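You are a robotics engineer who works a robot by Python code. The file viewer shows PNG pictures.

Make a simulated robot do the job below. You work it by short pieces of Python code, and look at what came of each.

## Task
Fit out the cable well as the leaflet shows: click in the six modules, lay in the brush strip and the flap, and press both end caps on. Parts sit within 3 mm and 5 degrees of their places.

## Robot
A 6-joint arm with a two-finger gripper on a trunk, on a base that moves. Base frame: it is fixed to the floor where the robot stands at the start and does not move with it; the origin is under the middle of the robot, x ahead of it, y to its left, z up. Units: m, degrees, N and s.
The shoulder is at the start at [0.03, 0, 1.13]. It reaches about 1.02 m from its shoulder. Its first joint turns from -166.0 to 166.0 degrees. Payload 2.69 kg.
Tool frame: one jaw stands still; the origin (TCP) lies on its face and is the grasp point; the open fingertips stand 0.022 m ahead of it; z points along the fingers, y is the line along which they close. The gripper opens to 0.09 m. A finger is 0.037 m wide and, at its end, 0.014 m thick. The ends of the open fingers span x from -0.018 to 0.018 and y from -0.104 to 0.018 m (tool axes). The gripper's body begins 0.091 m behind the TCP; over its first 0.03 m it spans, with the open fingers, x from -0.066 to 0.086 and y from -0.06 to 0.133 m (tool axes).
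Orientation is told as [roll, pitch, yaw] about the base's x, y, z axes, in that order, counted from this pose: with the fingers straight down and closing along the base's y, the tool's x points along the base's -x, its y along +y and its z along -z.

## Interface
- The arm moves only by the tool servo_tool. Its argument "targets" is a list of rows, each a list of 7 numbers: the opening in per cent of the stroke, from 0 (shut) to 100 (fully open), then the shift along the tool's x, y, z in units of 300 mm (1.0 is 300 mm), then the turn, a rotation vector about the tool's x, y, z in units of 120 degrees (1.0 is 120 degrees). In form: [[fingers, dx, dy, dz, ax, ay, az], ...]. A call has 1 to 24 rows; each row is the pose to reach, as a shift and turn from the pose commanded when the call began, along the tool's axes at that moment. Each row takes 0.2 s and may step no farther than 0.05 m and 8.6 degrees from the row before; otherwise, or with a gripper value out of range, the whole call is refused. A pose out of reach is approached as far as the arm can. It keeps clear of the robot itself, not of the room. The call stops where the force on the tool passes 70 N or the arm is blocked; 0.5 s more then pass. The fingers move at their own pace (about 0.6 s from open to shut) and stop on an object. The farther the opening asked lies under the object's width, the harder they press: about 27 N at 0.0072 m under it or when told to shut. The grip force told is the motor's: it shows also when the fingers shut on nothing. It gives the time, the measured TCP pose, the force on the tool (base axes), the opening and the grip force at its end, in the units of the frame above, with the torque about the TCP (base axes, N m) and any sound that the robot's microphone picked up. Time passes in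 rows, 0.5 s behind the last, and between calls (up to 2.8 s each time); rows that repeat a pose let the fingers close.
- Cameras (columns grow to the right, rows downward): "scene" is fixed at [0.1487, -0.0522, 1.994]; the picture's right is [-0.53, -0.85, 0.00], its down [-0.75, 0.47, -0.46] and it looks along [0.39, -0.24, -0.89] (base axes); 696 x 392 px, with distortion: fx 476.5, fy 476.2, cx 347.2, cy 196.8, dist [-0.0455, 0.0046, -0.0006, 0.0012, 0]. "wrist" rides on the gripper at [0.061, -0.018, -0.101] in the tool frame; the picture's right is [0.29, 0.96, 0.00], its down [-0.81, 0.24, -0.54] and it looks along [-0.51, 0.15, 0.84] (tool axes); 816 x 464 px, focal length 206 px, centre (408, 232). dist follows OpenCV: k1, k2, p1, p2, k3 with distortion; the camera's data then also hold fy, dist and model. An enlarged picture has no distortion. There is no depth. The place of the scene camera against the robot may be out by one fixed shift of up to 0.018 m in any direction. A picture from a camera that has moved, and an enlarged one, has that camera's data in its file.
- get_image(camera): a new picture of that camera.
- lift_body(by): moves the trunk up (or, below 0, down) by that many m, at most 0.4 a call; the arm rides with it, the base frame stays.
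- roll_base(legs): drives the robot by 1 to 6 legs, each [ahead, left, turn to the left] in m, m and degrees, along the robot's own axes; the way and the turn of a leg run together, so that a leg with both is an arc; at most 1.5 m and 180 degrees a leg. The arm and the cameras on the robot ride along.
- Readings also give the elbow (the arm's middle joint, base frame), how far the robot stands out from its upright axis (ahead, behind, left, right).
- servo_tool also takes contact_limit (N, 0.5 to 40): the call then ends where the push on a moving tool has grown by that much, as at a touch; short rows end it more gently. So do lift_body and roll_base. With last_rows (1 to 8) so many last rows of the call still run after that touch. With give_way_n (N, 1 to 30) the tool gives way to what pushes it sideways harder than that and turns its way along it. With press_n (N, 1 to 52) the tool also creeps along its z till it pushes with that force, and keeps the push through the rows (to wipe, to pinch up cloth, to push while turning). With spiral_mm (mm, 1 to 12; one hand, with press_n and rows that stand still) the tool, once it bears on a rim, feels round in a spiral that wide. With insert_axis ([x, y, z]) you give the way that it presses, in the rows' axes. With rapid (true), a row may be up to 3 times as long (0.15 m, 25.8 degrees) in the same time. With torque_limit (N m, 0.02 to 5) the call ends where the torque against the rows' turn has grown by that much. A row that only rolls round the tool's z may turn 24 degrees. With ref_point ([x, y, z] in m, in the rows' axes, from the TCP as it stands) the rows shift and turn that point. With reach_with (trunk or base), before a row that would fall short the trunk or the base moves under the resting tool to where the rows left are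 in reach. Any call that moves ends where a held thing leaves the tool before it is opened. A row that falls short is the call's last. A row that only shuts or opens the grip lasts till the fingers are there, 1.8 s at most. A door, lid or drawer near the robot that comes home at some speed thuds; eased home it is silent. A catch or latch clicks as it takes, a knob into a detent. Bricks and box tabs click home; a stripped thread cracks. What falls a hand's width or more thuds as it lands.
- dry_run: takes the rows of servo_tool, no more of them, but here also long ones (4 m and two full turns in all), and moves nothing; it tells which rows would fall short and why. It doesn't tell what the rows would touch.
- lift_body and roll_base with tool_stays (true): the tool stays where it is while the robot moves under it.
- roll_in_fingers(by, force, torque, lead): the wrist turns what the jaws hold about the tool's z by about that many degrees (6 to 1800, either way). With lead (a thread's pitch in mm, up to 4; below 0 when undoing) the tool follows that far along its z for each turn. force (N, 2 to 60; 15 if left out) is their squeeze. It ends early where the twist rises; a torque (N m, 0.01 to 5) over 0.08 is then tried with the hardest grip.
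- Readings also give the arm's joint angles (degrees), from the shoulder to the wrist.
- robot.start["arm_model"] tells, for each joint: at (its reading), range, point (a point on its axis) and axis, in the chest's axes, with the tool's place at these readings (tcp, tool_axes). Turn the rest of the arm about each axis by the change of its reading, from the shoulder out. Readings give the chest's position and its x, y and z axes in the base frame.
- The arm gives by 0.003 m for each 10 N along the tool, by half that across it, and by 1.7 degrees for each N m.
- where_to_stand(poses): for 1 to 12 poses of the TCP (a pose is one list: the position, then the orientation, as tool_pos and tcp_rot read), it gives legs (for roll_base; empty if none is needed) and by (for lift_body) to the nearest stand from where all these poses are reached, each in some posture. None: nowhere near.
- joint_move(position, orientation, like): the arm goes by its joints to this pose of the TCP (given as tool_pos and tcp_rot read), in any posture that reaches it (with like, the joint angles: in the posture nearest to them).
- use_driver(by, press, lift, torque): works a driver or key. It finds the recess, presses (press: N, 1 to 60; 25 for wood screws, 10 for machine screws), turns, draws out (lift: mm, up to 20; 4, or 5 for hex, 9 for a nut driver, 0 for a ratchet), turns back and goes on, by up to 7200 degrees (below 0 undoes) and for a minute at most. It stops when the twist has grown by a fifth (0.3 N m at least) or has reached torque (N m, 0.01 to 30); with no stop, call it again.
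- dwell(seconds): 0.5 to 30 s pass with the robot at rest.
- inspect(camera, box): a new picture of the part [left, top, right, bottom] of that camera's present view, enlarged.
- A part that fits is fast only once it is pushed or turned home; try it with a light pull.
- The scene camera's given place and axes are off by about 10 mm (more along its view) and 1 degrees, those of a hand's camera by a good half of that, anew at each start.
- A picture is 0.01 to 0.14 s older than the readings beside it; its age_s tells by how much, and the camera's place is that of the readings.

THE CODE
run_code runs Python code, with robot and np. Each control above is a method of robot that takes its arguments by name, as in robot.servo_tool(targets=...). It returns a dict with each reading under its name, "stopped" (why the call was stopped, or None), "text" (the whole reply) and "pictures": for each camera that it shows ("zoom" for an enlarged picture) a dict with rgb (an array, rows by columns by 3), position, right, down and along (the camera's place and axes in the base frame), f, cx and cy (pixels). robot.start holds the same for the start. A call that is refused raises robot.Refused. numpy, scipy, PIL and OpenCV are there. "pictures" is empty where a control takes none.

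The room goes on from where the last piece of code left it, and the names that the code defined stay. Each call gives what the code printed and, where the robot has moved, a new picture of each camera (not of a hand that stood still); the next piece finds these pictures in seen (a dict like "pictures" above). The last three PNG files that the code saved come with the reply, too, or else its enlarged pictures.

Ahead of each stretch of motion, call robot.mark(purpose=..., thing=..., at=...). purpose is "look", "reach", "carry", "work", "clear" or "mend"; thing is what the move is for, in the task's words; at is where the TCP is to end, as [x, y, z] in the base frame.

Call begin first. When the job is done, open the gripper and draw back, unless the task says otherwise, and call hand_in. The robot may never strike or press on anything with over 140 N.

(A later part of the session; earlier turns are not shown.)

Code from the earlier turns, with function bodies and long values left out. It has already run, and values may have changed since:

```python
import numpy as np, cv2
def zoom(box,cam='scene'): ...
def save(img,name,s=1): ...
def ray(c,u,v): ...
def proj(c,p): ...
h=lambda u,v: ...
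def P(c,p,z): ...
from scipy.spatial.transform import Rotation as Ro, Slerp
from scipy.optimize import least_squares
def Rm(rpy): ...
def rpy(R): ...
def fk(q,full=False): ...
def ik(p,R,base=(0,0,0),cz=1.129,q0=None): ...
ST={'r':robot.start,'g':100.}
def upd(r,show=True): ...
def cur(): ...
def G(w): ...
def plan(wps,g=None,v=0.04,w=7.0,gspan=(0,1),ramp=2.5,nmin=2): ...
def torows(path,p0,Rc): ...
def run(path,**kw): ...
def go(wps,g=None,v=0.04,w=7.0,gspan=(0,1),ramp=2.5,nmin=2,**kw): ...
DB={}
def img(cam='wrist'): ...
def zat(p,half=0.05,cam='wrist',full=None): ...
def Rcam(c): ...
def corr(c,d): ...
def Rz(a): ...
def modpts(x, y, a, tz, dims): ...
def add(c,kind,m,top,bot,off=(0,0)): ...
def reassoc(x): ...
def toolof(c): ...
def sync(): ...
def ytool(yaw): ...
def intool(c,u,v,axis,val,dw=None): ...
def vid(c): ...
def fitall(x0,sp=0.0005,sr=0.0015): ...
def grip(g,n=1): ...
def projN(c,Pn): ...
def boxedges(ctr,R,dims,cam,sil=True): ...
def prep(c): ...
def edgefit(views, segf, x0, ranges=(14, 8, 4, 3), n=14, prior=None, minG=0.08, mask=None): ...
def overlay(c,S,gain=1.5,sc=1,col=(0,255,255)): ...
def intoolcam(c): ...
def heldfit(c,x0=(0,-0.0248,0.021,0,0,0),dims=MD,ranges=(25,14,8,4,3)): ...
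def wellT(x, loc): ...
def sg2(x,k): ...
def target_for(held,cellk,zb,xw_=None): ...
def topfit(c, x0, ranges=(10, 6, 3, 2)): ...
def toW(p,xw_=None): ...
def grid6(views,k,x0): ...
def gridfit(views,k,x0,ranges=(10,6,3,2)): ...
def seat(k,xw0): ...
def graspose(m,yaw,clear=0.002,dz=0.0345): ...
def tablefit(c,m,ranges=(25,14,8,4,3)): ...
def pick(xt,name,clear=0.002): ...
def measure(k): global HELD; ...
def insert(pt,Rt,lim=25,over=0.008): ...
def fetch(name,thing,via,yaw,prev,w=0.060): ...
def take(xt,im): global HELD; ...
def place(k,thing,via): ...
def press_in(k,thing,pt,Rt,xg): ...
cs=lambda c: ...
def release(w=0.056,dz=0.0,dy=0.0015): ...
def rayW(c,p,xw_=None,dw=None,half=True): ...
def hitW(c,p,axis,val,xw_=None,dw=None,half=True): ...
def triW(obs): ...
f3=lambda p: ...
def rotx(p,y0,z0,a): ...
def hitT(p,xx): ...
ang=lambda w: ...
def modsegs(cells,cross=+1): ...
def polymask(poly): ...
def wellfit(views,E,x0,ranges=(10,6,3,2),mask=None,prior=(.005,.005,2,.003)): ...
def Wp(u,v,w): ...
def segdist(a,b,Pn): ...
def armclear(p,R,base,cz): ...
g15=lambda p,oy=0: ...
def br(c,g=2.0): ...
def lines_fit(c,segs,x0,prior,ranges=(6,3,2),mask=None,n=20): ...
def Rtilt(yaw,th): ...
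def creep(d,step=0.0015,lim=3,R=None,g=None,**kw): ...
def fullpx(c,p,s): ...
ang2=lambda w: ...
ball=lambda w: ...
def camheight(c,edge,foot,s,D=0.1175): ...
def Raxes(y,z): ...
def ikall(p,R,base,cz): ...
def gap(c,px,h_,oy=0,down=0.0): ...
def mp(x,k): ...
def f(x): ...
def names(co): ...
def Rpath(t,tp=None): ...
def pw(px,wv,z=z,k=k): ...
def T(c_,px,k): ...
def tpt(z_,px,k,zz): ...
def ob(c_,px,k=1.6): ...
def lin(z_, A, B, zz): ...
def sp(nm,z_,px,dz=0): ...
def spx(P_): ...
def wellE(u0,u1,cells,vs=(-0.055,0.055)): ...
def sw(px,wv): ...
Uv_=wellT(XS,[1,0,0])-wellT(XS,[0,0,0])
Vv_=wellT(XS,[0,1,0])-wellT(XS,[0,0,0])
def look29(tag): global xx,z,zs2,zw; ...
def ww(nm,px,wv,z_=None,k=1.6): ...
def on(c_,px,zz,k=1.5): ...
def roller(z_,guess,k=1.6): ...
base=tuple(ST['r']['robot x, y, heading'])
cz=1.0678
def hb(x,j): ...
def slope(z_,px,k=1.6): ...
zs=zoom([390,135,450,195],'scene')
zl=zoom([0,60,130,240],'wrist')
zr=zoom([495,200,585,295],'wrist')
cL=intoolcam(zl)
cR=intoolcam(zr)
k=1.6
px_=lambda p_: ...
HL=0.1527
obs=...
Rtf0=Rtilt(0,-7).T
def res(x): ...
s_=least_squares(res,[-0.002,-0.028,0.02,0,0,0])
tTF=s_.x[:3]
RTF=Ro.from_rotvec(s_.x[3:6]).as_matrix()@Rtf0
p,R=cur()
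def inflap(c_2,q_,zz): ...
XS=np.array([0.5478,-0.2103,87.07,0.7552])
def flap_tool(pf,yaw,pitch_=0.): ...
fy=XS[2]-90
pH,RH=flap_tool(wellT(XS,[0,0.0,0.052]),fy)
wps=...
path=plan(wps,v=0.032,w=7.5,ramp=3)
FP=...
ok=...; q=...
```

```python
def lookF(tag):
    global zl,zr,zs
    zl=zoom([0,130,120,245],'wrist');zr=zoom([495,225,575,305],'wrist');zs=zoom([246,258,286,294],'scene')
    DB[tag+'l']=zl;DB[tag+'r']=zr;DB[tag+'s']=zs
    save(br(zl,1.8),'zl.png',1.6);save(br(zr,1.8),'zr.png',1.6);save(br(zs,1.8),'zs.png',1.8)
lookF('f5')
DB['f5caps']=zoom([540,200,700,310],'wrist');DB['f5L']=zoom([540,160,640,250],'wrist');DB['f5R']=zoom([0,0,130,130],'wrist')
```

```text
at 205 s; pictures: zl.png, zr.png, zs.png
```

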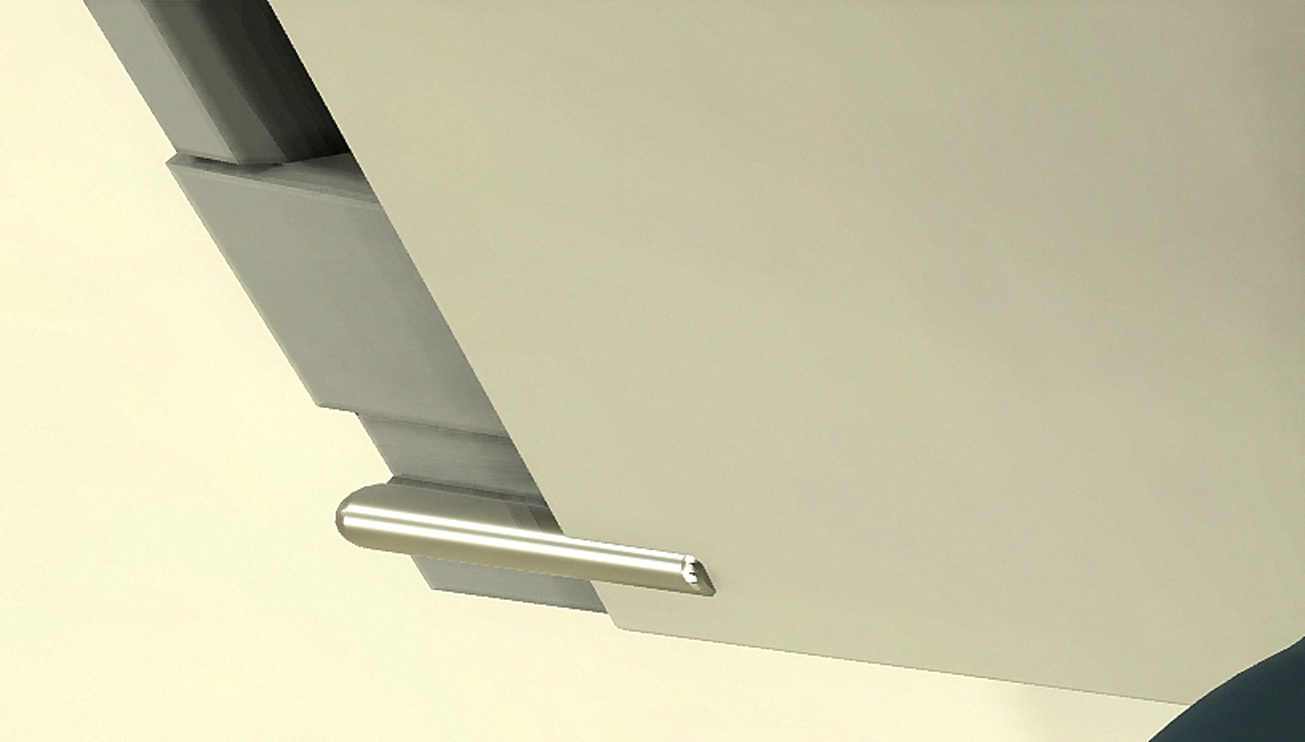

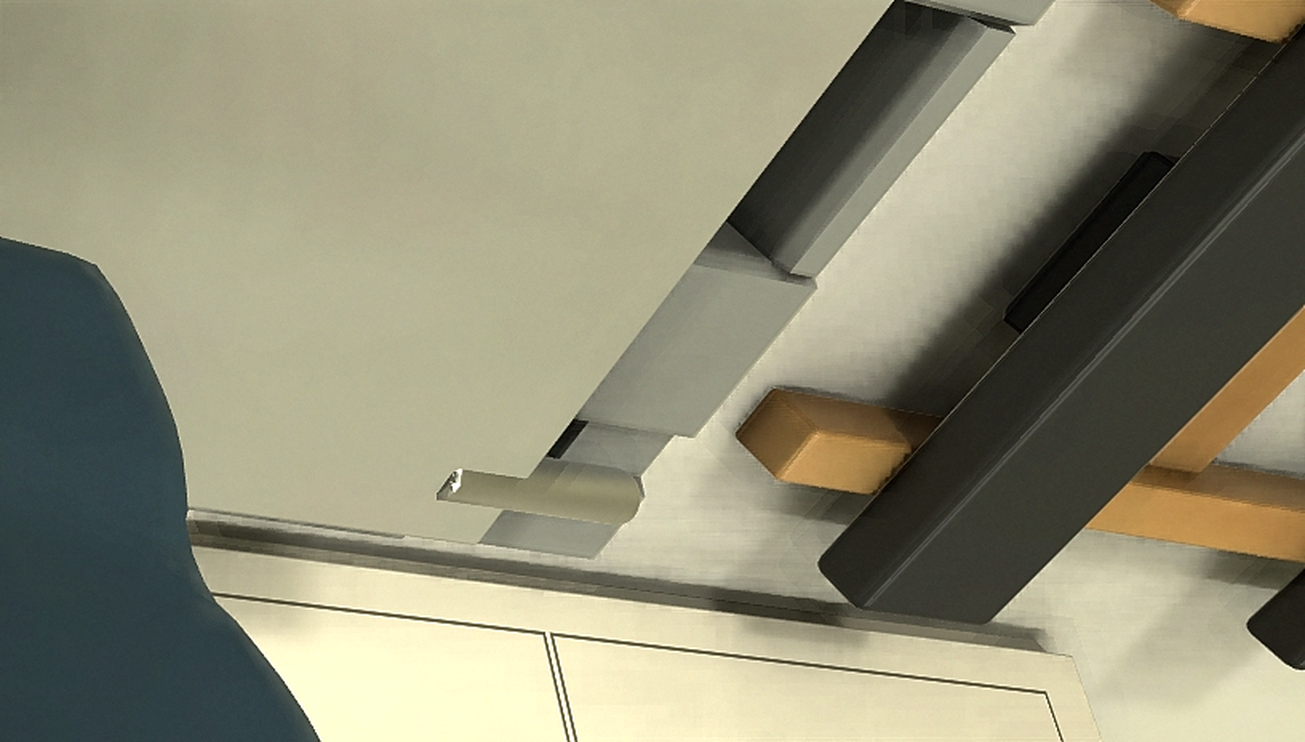

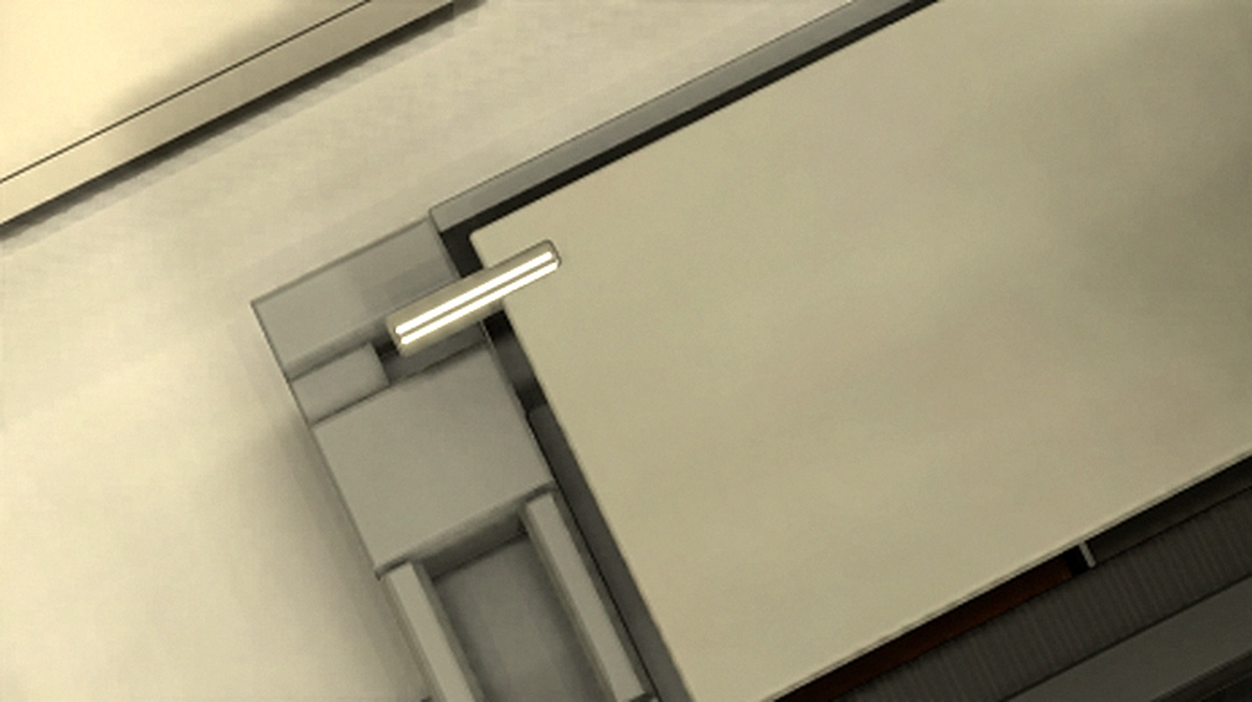

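```python
def sceneW(zs_,px,wv,k=1.8):
    o,d=ray(cs(zs_),(px[0]+.5)/k-.5,(px[1]+.5)/k-.5);o2=toW(o,XS);d2=toW(o+d,XS)-o2;return o2+d2*(wv-o2[2])/d2[2]
for nm,px,wv in [('blk RL out',(251,303),.0425),('blk RL in',(429,218),.0425),('stop a',(372,342),.040),('stop b',(390,385),.040),('notch out rear',(290,381),.040),('notch out front',(311,424),.0415),('notch in front',(487,342),.0425),('pin tip a',(387,319),.050),('pin tip b',(403,356),.050),('plate corner',(469,235),.0513),('plate edge',(694,700),.0513),('blk in',(556,482),.0425)]:
    print(nm,sceneW(zs,px,wv).round(4))
cL=intoolcam(zl);cR=intoolcam(zr);p,R=cur()
obs=[(cL,(166,162),(-0.1803,0.0172)),(cL,(319,406),(-0.1803,0.0372)),(cL,(431,589),(-0.1803,0.0575)),(cR,(817,288),(0.1803,0.0172)),(cR,(694,437),(0.1803,0.0372)),(cR,(596,558),(0.1803,0.0575))]
def res(x):
    return np.concatenate([np.array(proj(c_2,R.T@(wellT(x[:4],[P_[0],P_[1],0.0422+x[4]*P_[0]])-p)))-px_(q_) for c_2,q_,P_ in obs]+[[x[4]/0.003]])
s_=least_squares(res,[*XS,0]);print(s_.x.round(4),s_.fun.round(1));xf=s_.x[:4]
for nm,P_ in [('pinL',[0.0423,0.168,-0.0012]),('pinR',[0.0423,-0.168,-0.0012]),('FL',[-0.0247,0.1527,0]),('FR',[-0.0247,-0.1527,0])]:
    print(nm,toW(p+R@(tTF+RTF@np.array(P_)),xf).round(4))
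xx=xf
for nm,z_,px,wv in [('R stop front',zl,(357,413),.040),('R stop rear',zl,(394,476),.040),('L stop front',zr,(672,436),.040),('L stop in f',zr,(587,421),.040),('L stop in r',zr,(558,457),.040)]: ww(nm,px,wv,z_)
```

```text
blk RL out [0.183  0.0571 0.0425]
blk RL in [0.1573 0.0567 0.0425]
stop a [0.1709 0.0454 0.04  ]
stop b [0.1711 0.0387 0.04  ]
notch out rear [0.1827 0.0456 0.04  ]
notch out front [0.1825 0.0382 0.0415]
notch in front [0.1573 0.0371 0.0425]
pin tip a [0.1677 0.0436 0.05  ]
pin tip b [0.1678 0.0379 0.05  ]
plate corner [0.1534 0.0486 0.0513]
plate edge [ 0.1528 -0.0233  0.0513]
blk in [0.157  0.0151 0.0425]
[ 0.5486 -0.2062 86.8507  0.7541 -0.0031] [ 3.2  5.2 -4.7 -6.1  0.6  0.6 -1.9  3.5  3.7 -3.8 -1.   0.  -1. ]
pinL [0.1642 0.04   0.052 ]
pinR [-0.1717  0.0428  0.0511]
FL [ 0.1484 -0.0269  0.0529]
FR [-0.157  -0.0243  0.0521]
R stop front [-0.1812  0.0402  0.04  ] [-0.0409 -0.2077  0.0135]
R stop rear [-0.1813  0.0467  0.04  ] [-0.0474 -0.2079  0.0133]
L stop front [0.1796 0.0397 0.04  ] [-0.0443  0.1504  0.0569]
L stop in f [0.1675 0.0395 0.04  ] [-0.0441  0.1384  0.0555]
L stop in r [0.1675 0.0451 0.04  ] [-0.0496  0.1383  0.0554]
at 205 s; pictures: none, as the robot has not moved
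```

```python
p,R=cur();pf=p+R@tTF
Rn=Rz(-0.26)@R;d=0.0018*Uv_+0.0010*Vv_
pn=pf+d-Rn@tTF
robot.mark(purpose='carry',thing='flap',at=[float(x_) for x_ in pn-[0,0,0.015]])
path=[((p+pn)/2-[0,0,0.001],Rz(-0.13)@R,ST['g']),(pn-[0,0,0.0025],Rn,ST['g'])]+[(pn-[0,0,dz_],Rn,ST['g']) for dz_ in np.arange(0.004,0.0231,0.00125)]
r=robot.servo_tool(targets=torows(path,p,R),contact_limit=4.0);upd(r)
c=sync();DB['f6']=c;print(toW(cur()[0],XS),rpy(cur()[1]))
lookF('f6')
```

```text
t 207.7 pos [0.5468, -0.1812, 0.8222] rot [5.9, 0.8, -3.0] F [0.0, -0.6, -0.6] T [-0.08, 0.01, 0.03] w 0.0592 gf 26.9 stop stopped in row 12: the force on the tool changed by as much as was asked; the commanded pose now lies on the row's line, as far along as the tool got {}
[ 0.0282 -0.001   0.0666] [ 5.8776  0.6722 -3.1048]
at 208 s; pictures: scene, wrist, zl.png, zr.png, zs.png
```

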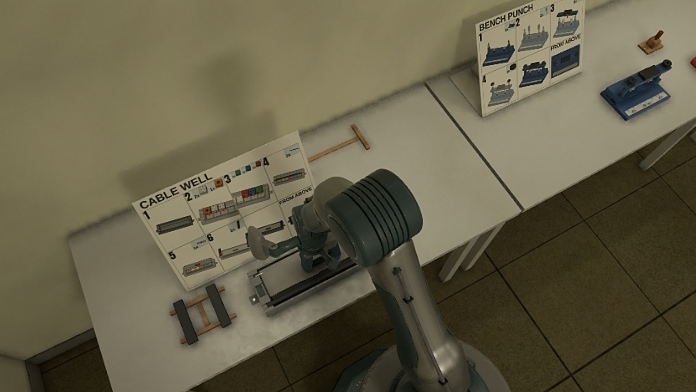

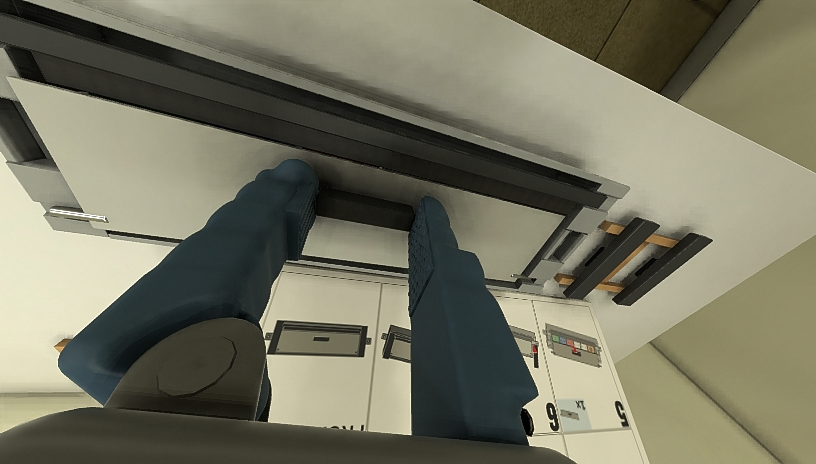

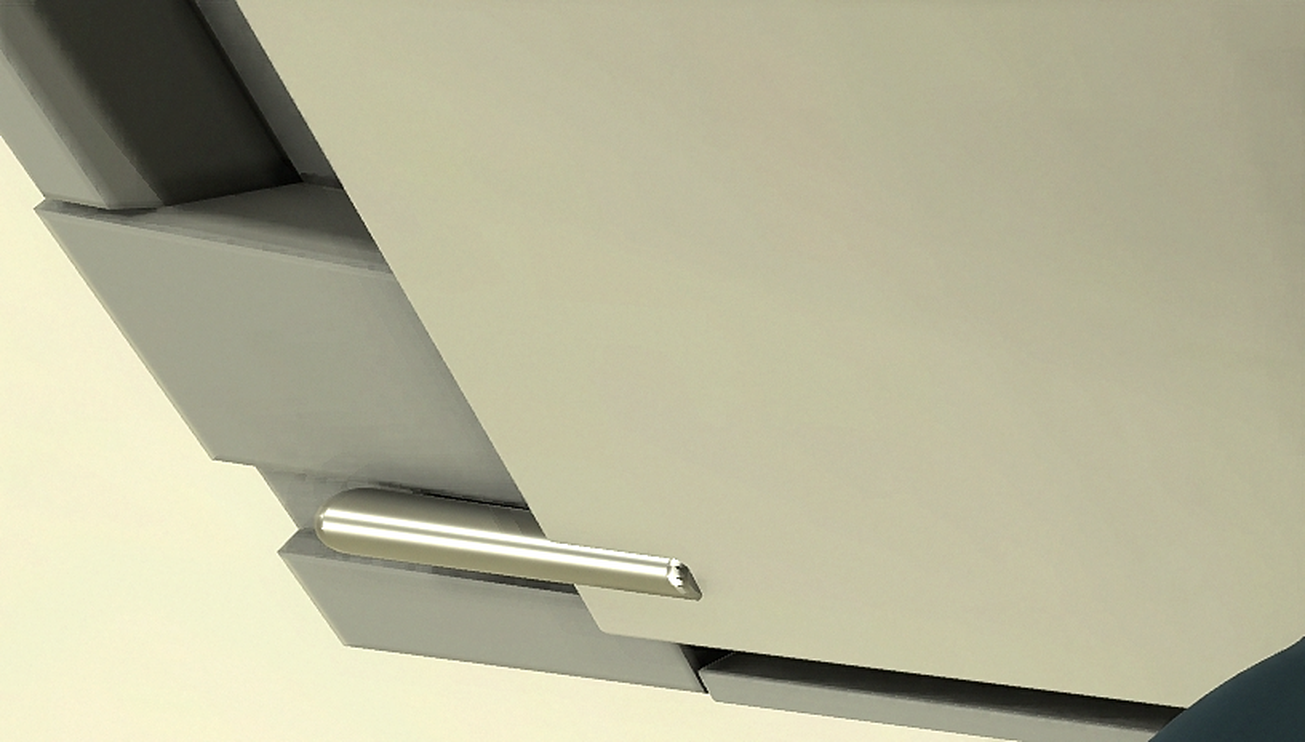

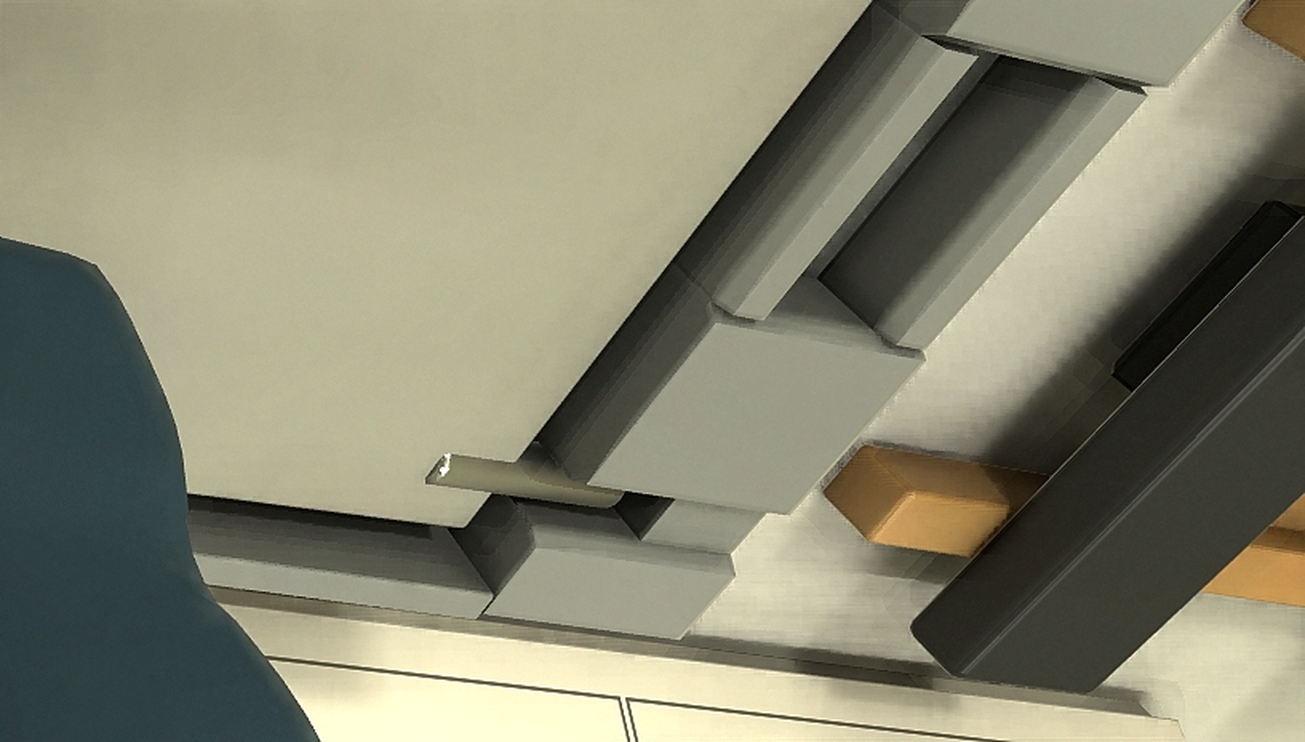

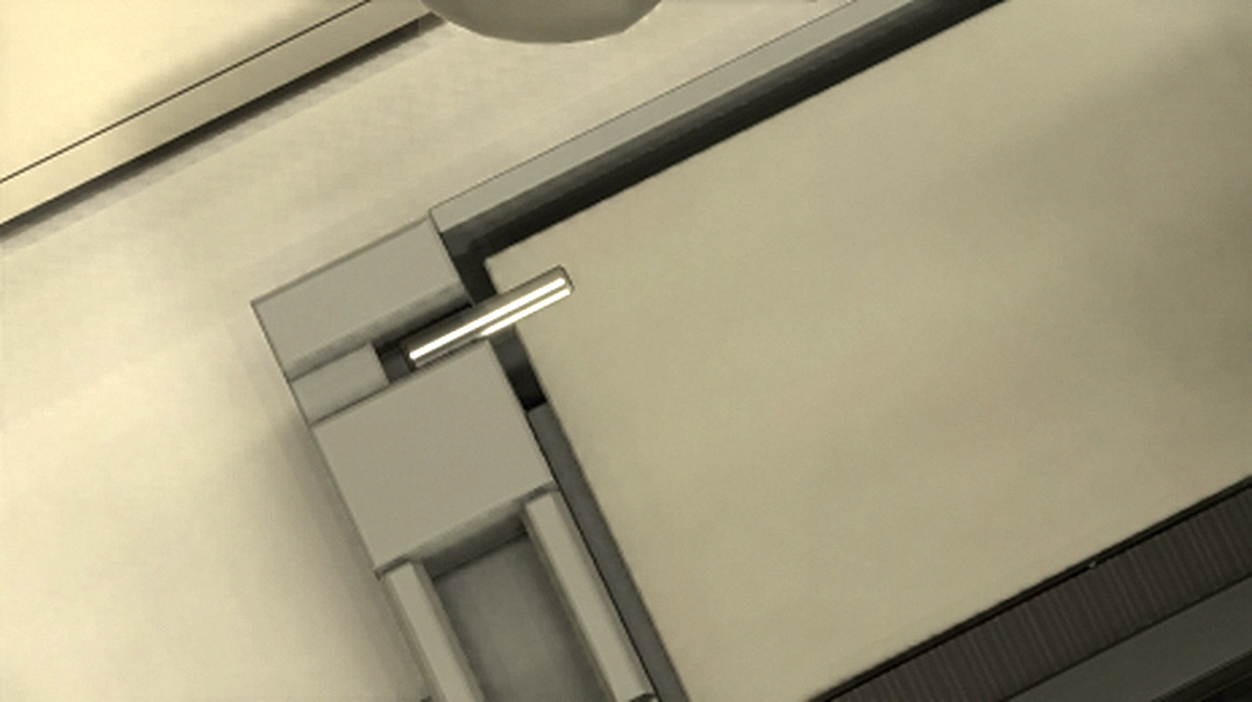

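```python
zfl=zoom([0,50,70,130],'wrist');zfr=zoom([535,180,615,250],'wrist')
save(br(zfl,1.8),'zl.png',1.6);save(br(zfr,1.8),'zr.png',1.6)
for nm,px,wv in [('stop a',(372,342),.040),('pin tip',(406,352),.036),('plate corner',(483,259),.037),('plate edge',(691,700),.037)]:
    print(nm,sceneW(zs,px,wv).round(4))
print(ST['r']['text'])
```

```text
stop a [0.1709 0.0454 0.04  ]
pin tip [0.1675 0.0434 0.036 ]
plate corner [0.1532 0.0501 0.037 ]
plate edge [ 0.1533 -0.0185  0.037 ]
time_s: 207.7
tool_pos: [0.5468, -0.1812, 0.8222]
tcp_rot: [5.9, 0.8, -3.0]
wrist_force: [0.0, -0.6, -0.6]
torque: [-0.08, 0.01, 0.03]
grip_width: 0.0592
gripper_force: 26.9
joint angles: [-3.6, 32.2, 0.0, 125.2, 15.3, 23.3, -7.0]
elbow: [0.3655, -0.2195, 1.3929]
joints allow a turn about the tool's z of: [180.0, -160.0]
trunk travel left (down, up): [-0.138, 0.402]
robot x, y, heading: [0.0857, -0.2405, 0.2]
stands out: [0.562, 0.27, 0.27, 0.27]
chest position: [0.0903, -0.2363, 1.0676]
chest axes: [[1.0, 0.0058, -0.0029], [-0.0058, 1.0, -0.0002], [0.0029, 0.0002, 1.0]]
stopped in row 12: the force on the tool changed by as much as was asked; the commanded pose now lies on the row's line, as far along as the tool got
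at 208 s; pictures: zl.png, zr.png
```

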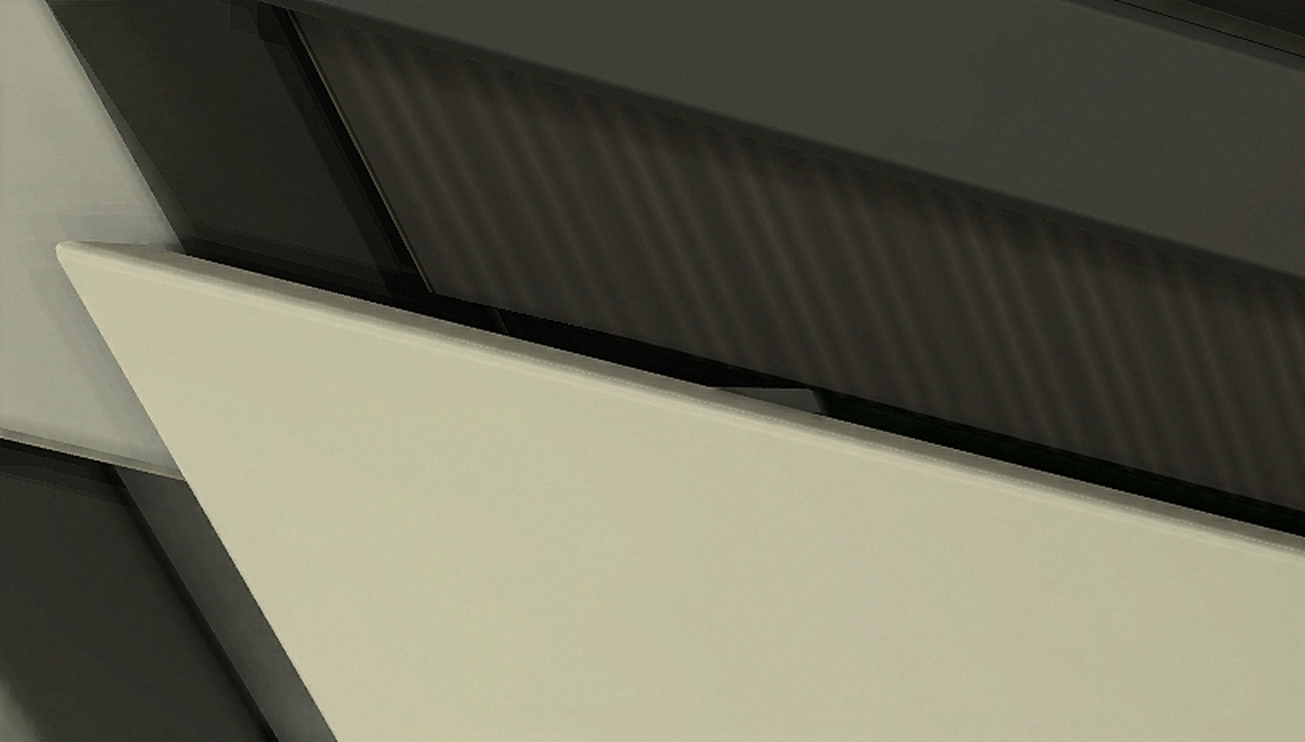

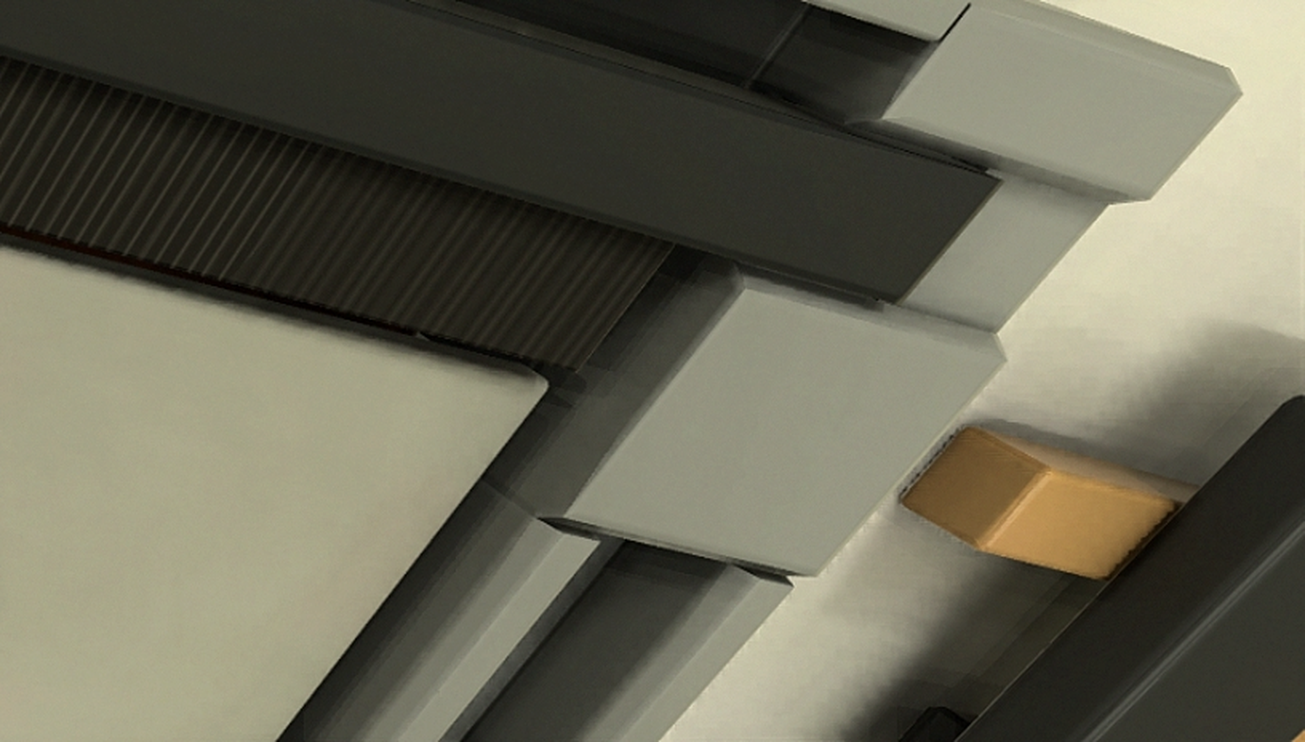

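```python
obs=[(intoolcam(zfl),(55,246),(-0.0247,-HL,0)),(intoolcam(DB['f6l']),(600,631),(0.050,-HL,0)),(intoolcam(zfr),(551,381),(-0.0247,HL,0)),(intoolcam(DB['f6r']),(467,528),(0.050,HL,0))]
def res(x):
    Rr=Ro.from_rotvec(x[3:6]).as_matrix()@Rtf0
    return np.concatenate([np.array(proj(c_2,x[:3]+Rr@np.array(P_)))-px_(q_) for c_2,q_,P_ in obs])
s_=least_squares(res,[-0.002,-0.028,0.02,0,0,0]);print(s_.x.round(4),s_.fun.round(2))
tTF=s_.x[:3];RTF=Ro.from_rotvec(s_.x[3:6]).as_matrix()@Rtf0
p,R=cur();print('flap world attitude',Ro.from_matrix(R@RTF).as_euler('xyz',degrees=True).round(2))
cL=intoolcam(DB['f6l']);cR=intoolcam(DB['f6r']);cF=intoolcam(zfr)
obs2=[(cL,(34,208),(-0.1803,0.0172)),(cL,(214,459),(-0.1803,0.0372)),(cL,(344,645),(-0.1803,0.0575)),(cR,(925,358),(0.1803,0.0172)),(cR,(786,514),(0.1803,0.0372)),(cR,(681,638),(0.1803,0.0575)),(cF,(817,576),(0.1803,-0.0172)),(cF,(1006,358),(0.1803,-0.0362)),(cF,(1243,94),(0.1803,-0.0575))]
def res2(x):
    return np.concatenate([np.array(proj(c_2,R.T@(wellT(x[:4],[P_[0],P_[1],0.0422+x[4]*P_[0]+x[5]*P_[1]])-p)))-px_(q_) for c_2,q_,P_ in obs2])
s_=least_squares(res2,[*XS,0,0]);print(s_.x.round(4),s_.fun.round(1));xf=s_.x[:4]
for nm,P_ in [('pinL',[0.0423,0.1675,-0.0015]),('pinR',[0.0423,-0.1675,-0.0015]),('FL',[-0.0247,0.1527,0]),('FR',[-0.0247,-0.1527,0])]:
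    w_=toW(p+R@(tTF+RTF@np.array(P_)),xf);w_[2]-=s_.x[4]*w_[0]+s_.x[5]*w_[1];print(nm,w_.round(4))
```

```text
[-0.0013 -0.0305  0.0232  0.0048 -0.0182 -0.001 ] [-0.01 -0.04  0.07  0.07 -0.02 -0.06 -0.03  0.1 ]
flap world attitude [-1.4  -0.37 -3.15]
[ 0.549  -0.2075 87.0836  0.7537 -0.0002 -0.0009] [ 3.6  6.1 -5.6 -6.4  0.8 -0.  -3.5  4.5  4.5 -4.1 -2.2  0.   2.4 -3.7
  0.1  1.9 -0.8  0.8]
pinL [0.1646 0.0418 0.0366]
pinR [-0.1703  0.0404  0.0447]
FL [ 0.1501 -0.0253  0.038 ]
FR [-0.1552 -0.0266  0.0454]
at 208 s; pictures: none, as the robot has not moved
```

```python
p,R=cur();piv=p+R@(tTF+RTF@np.array([0.0423,0.1675,-0.0015]))
robot.mark(purpose='mend',thing='flap',at=[float(x_) for x_ in p+0.0025*Uv_-[0,0,0.0035]])
path=[(p+Uv_*d_+[0,0,0.0005],R,ST['g']) for d_ in (0.001,0.002,0.0026,0.0026)]
for a_ in np.linspace(0.2,1.4,7):
    Q=Ro.from_rotvec(np.radians(a_)*Vv_).as_matrix()
    path.append((piv+Q@(p-piv)+Uv_*0.0026+[0,0,0.0005*(1-a_/1.4)],Q@R,ST['g']))
print(toW(path[-1][0],XS)-toW(p,XS),rpy(path[-1][1]))
r=robot.servo_tool(targets=torows(path,p,R),contact_limit=4.0);upd(r)
c=sync();DB['f7']=c;print(toW(cur()[0],XS),rpy(cur()[1]))
lookF('f7')
```

```text
[ 0.0019 -0.     -0.0034] [ 7.2777  0.6772 -3.0883]
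t 209.6 pos [0.5476, -0.1798, 0.8221] rot [6.7, 1.1, -2.8] F [0.7, -2.4, -2.4] T [-0.1, 0.01, 0.06] w 0.0592 gf 26.2 stop stopped in row 7: the force on the tool changed by as much as was asked; the commanded pose now lies on the row's line, as far along as the tool got {}
[ 0.0303 -0.0004  0.0655] [ 6.5928  0.8574 -2.9134]
at 210 s; pictures: scene, wrist, zl.png, zr.png, zs.png
```

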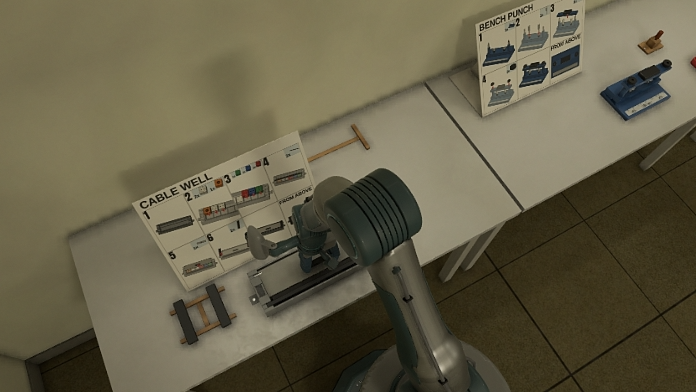

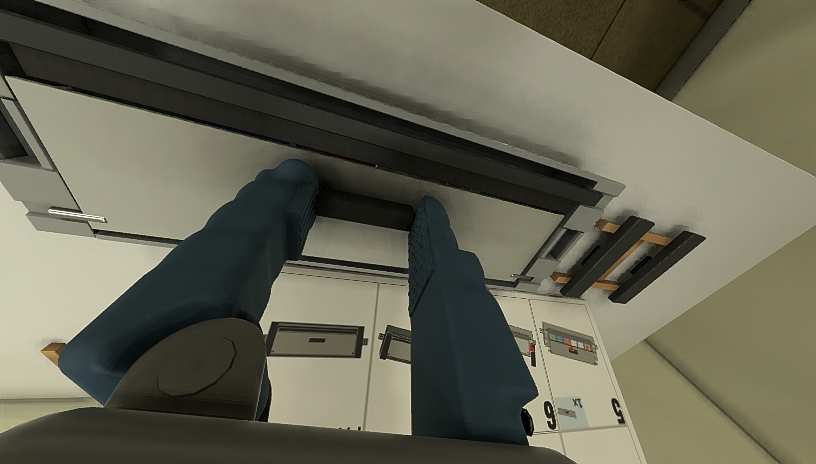

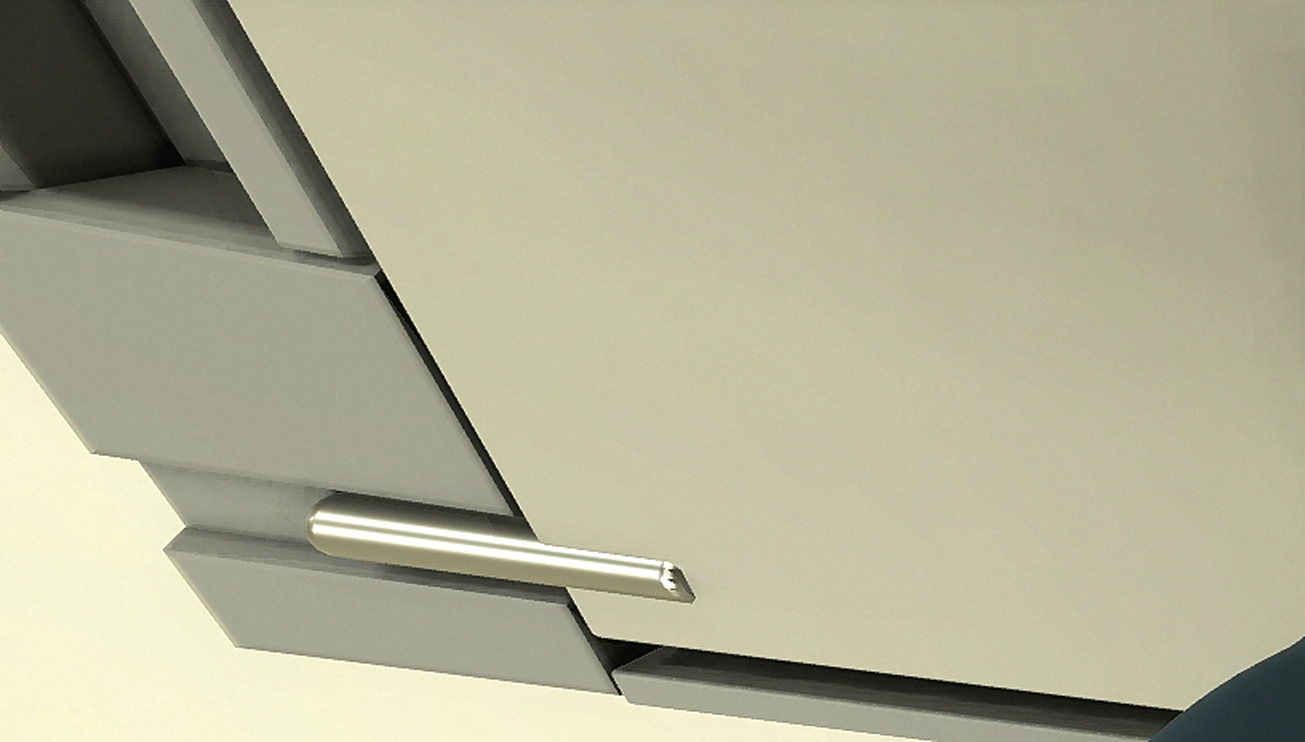

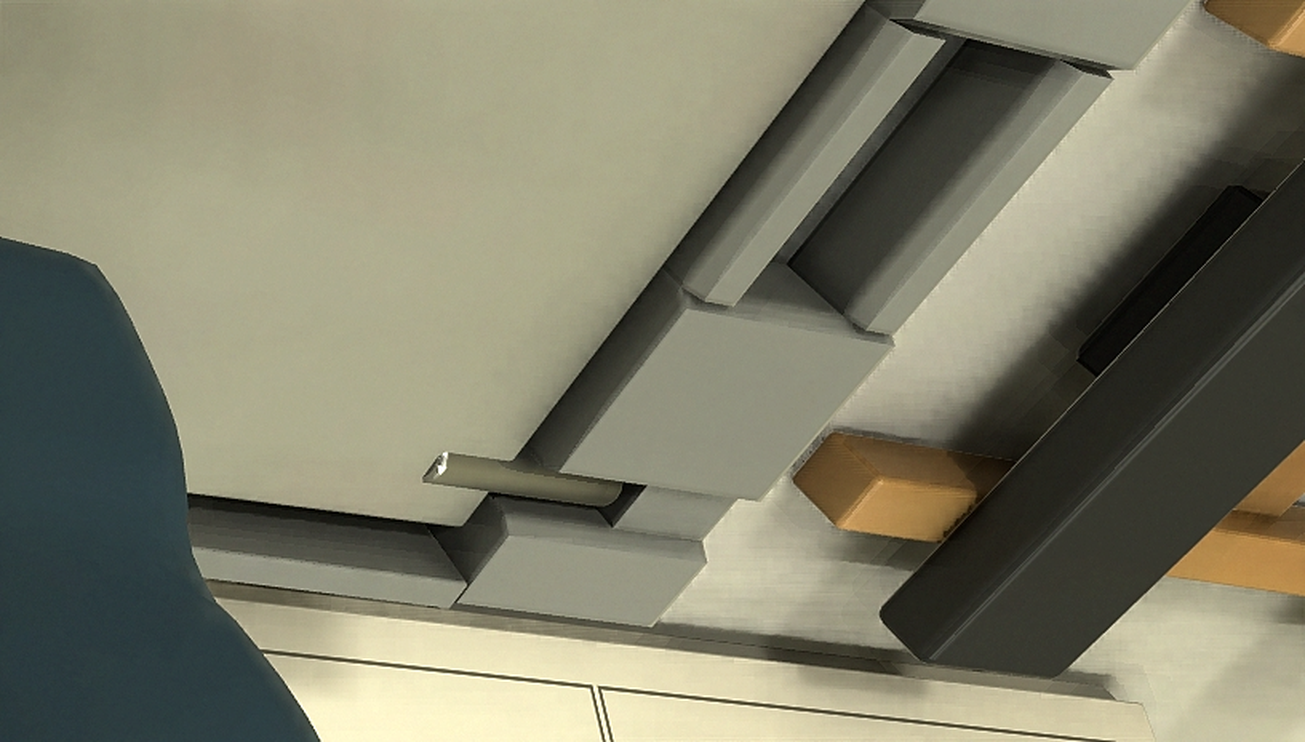

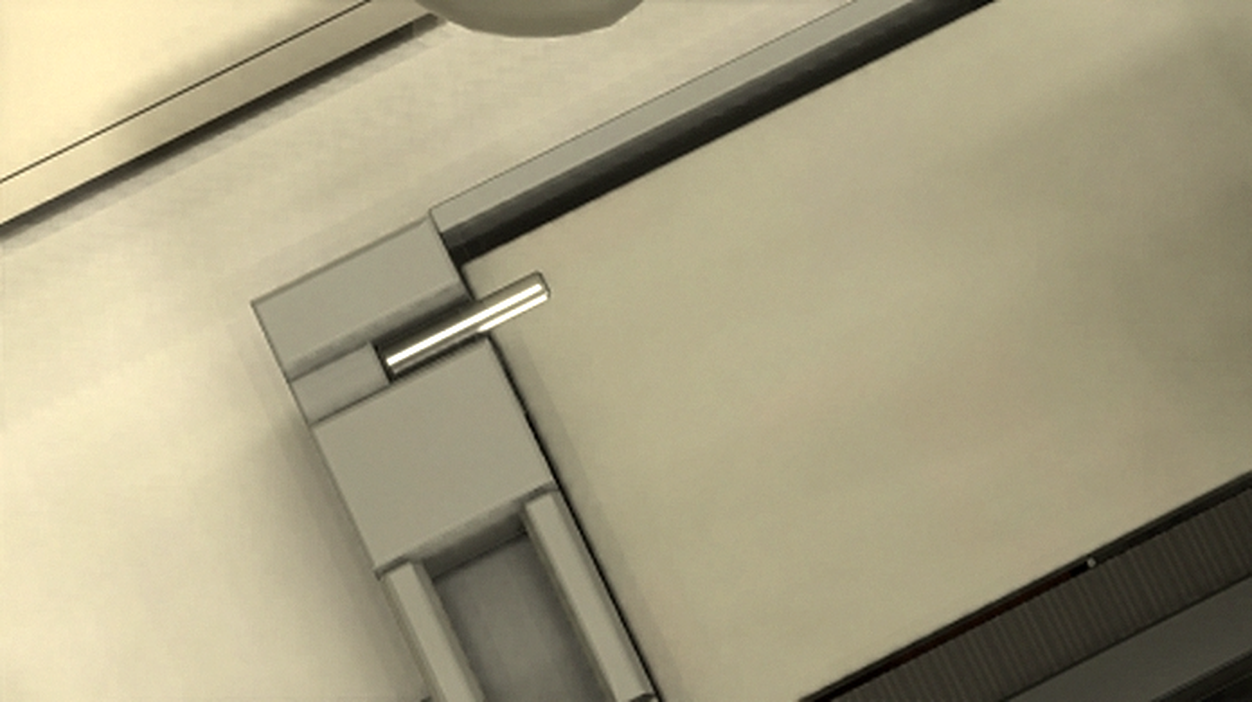

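```python
p,R=cur();piv=p+R@(tTF+RTF@np.array([0.0423,0.1675,-0.0015]))
robot.mark(purpose='carry',thing='flap',at=[float(x_) for x_ in p-0.0007*Uv_-[0,0,0.004]])
path=[]
for a_ in np.linspace(0.2,0.7,3):
    Q=Ro.from_rotvec(np.radians(a_)*Vv_).as_matrix()
    path.append((piv+Q@(p-piv)-Uv_*0.0007,Q@R,ST['g']))
pe,Re_,_=path[-1]
path+=[(pe-[0,0,d_],Re_,ST['g']) for d_ in np.arange(0.001,0.0081,0.001)]
r=robot.servo_tool(targets=torows(path,p,R),contact_limit=5.0);upd(r)
c=sync();DB['f8']=c;print(toW(cur()[0],XS),rpy(cur()[1]))
lookF('f8')
```

```text
t 211.4 pos [0.5471, -0.1804, 0.8194] rot [7.5, 1.0, -2.9] F [1.3, -0.1, -2.9] T [0.0, -0.02, 0.21] w 0.0592 gf 26.4 stop stopped in row 6: the force on the tool changed by as much as was asked; the commanded pose now lies on the row's line, as far along as the tool got {}
[ 0.0281 -0.001   0.0634] [ 7.5448  0.926  -2.7975]
at 211 s; pictures: scene, wrist, zl.png, zr.png, zs.png
```

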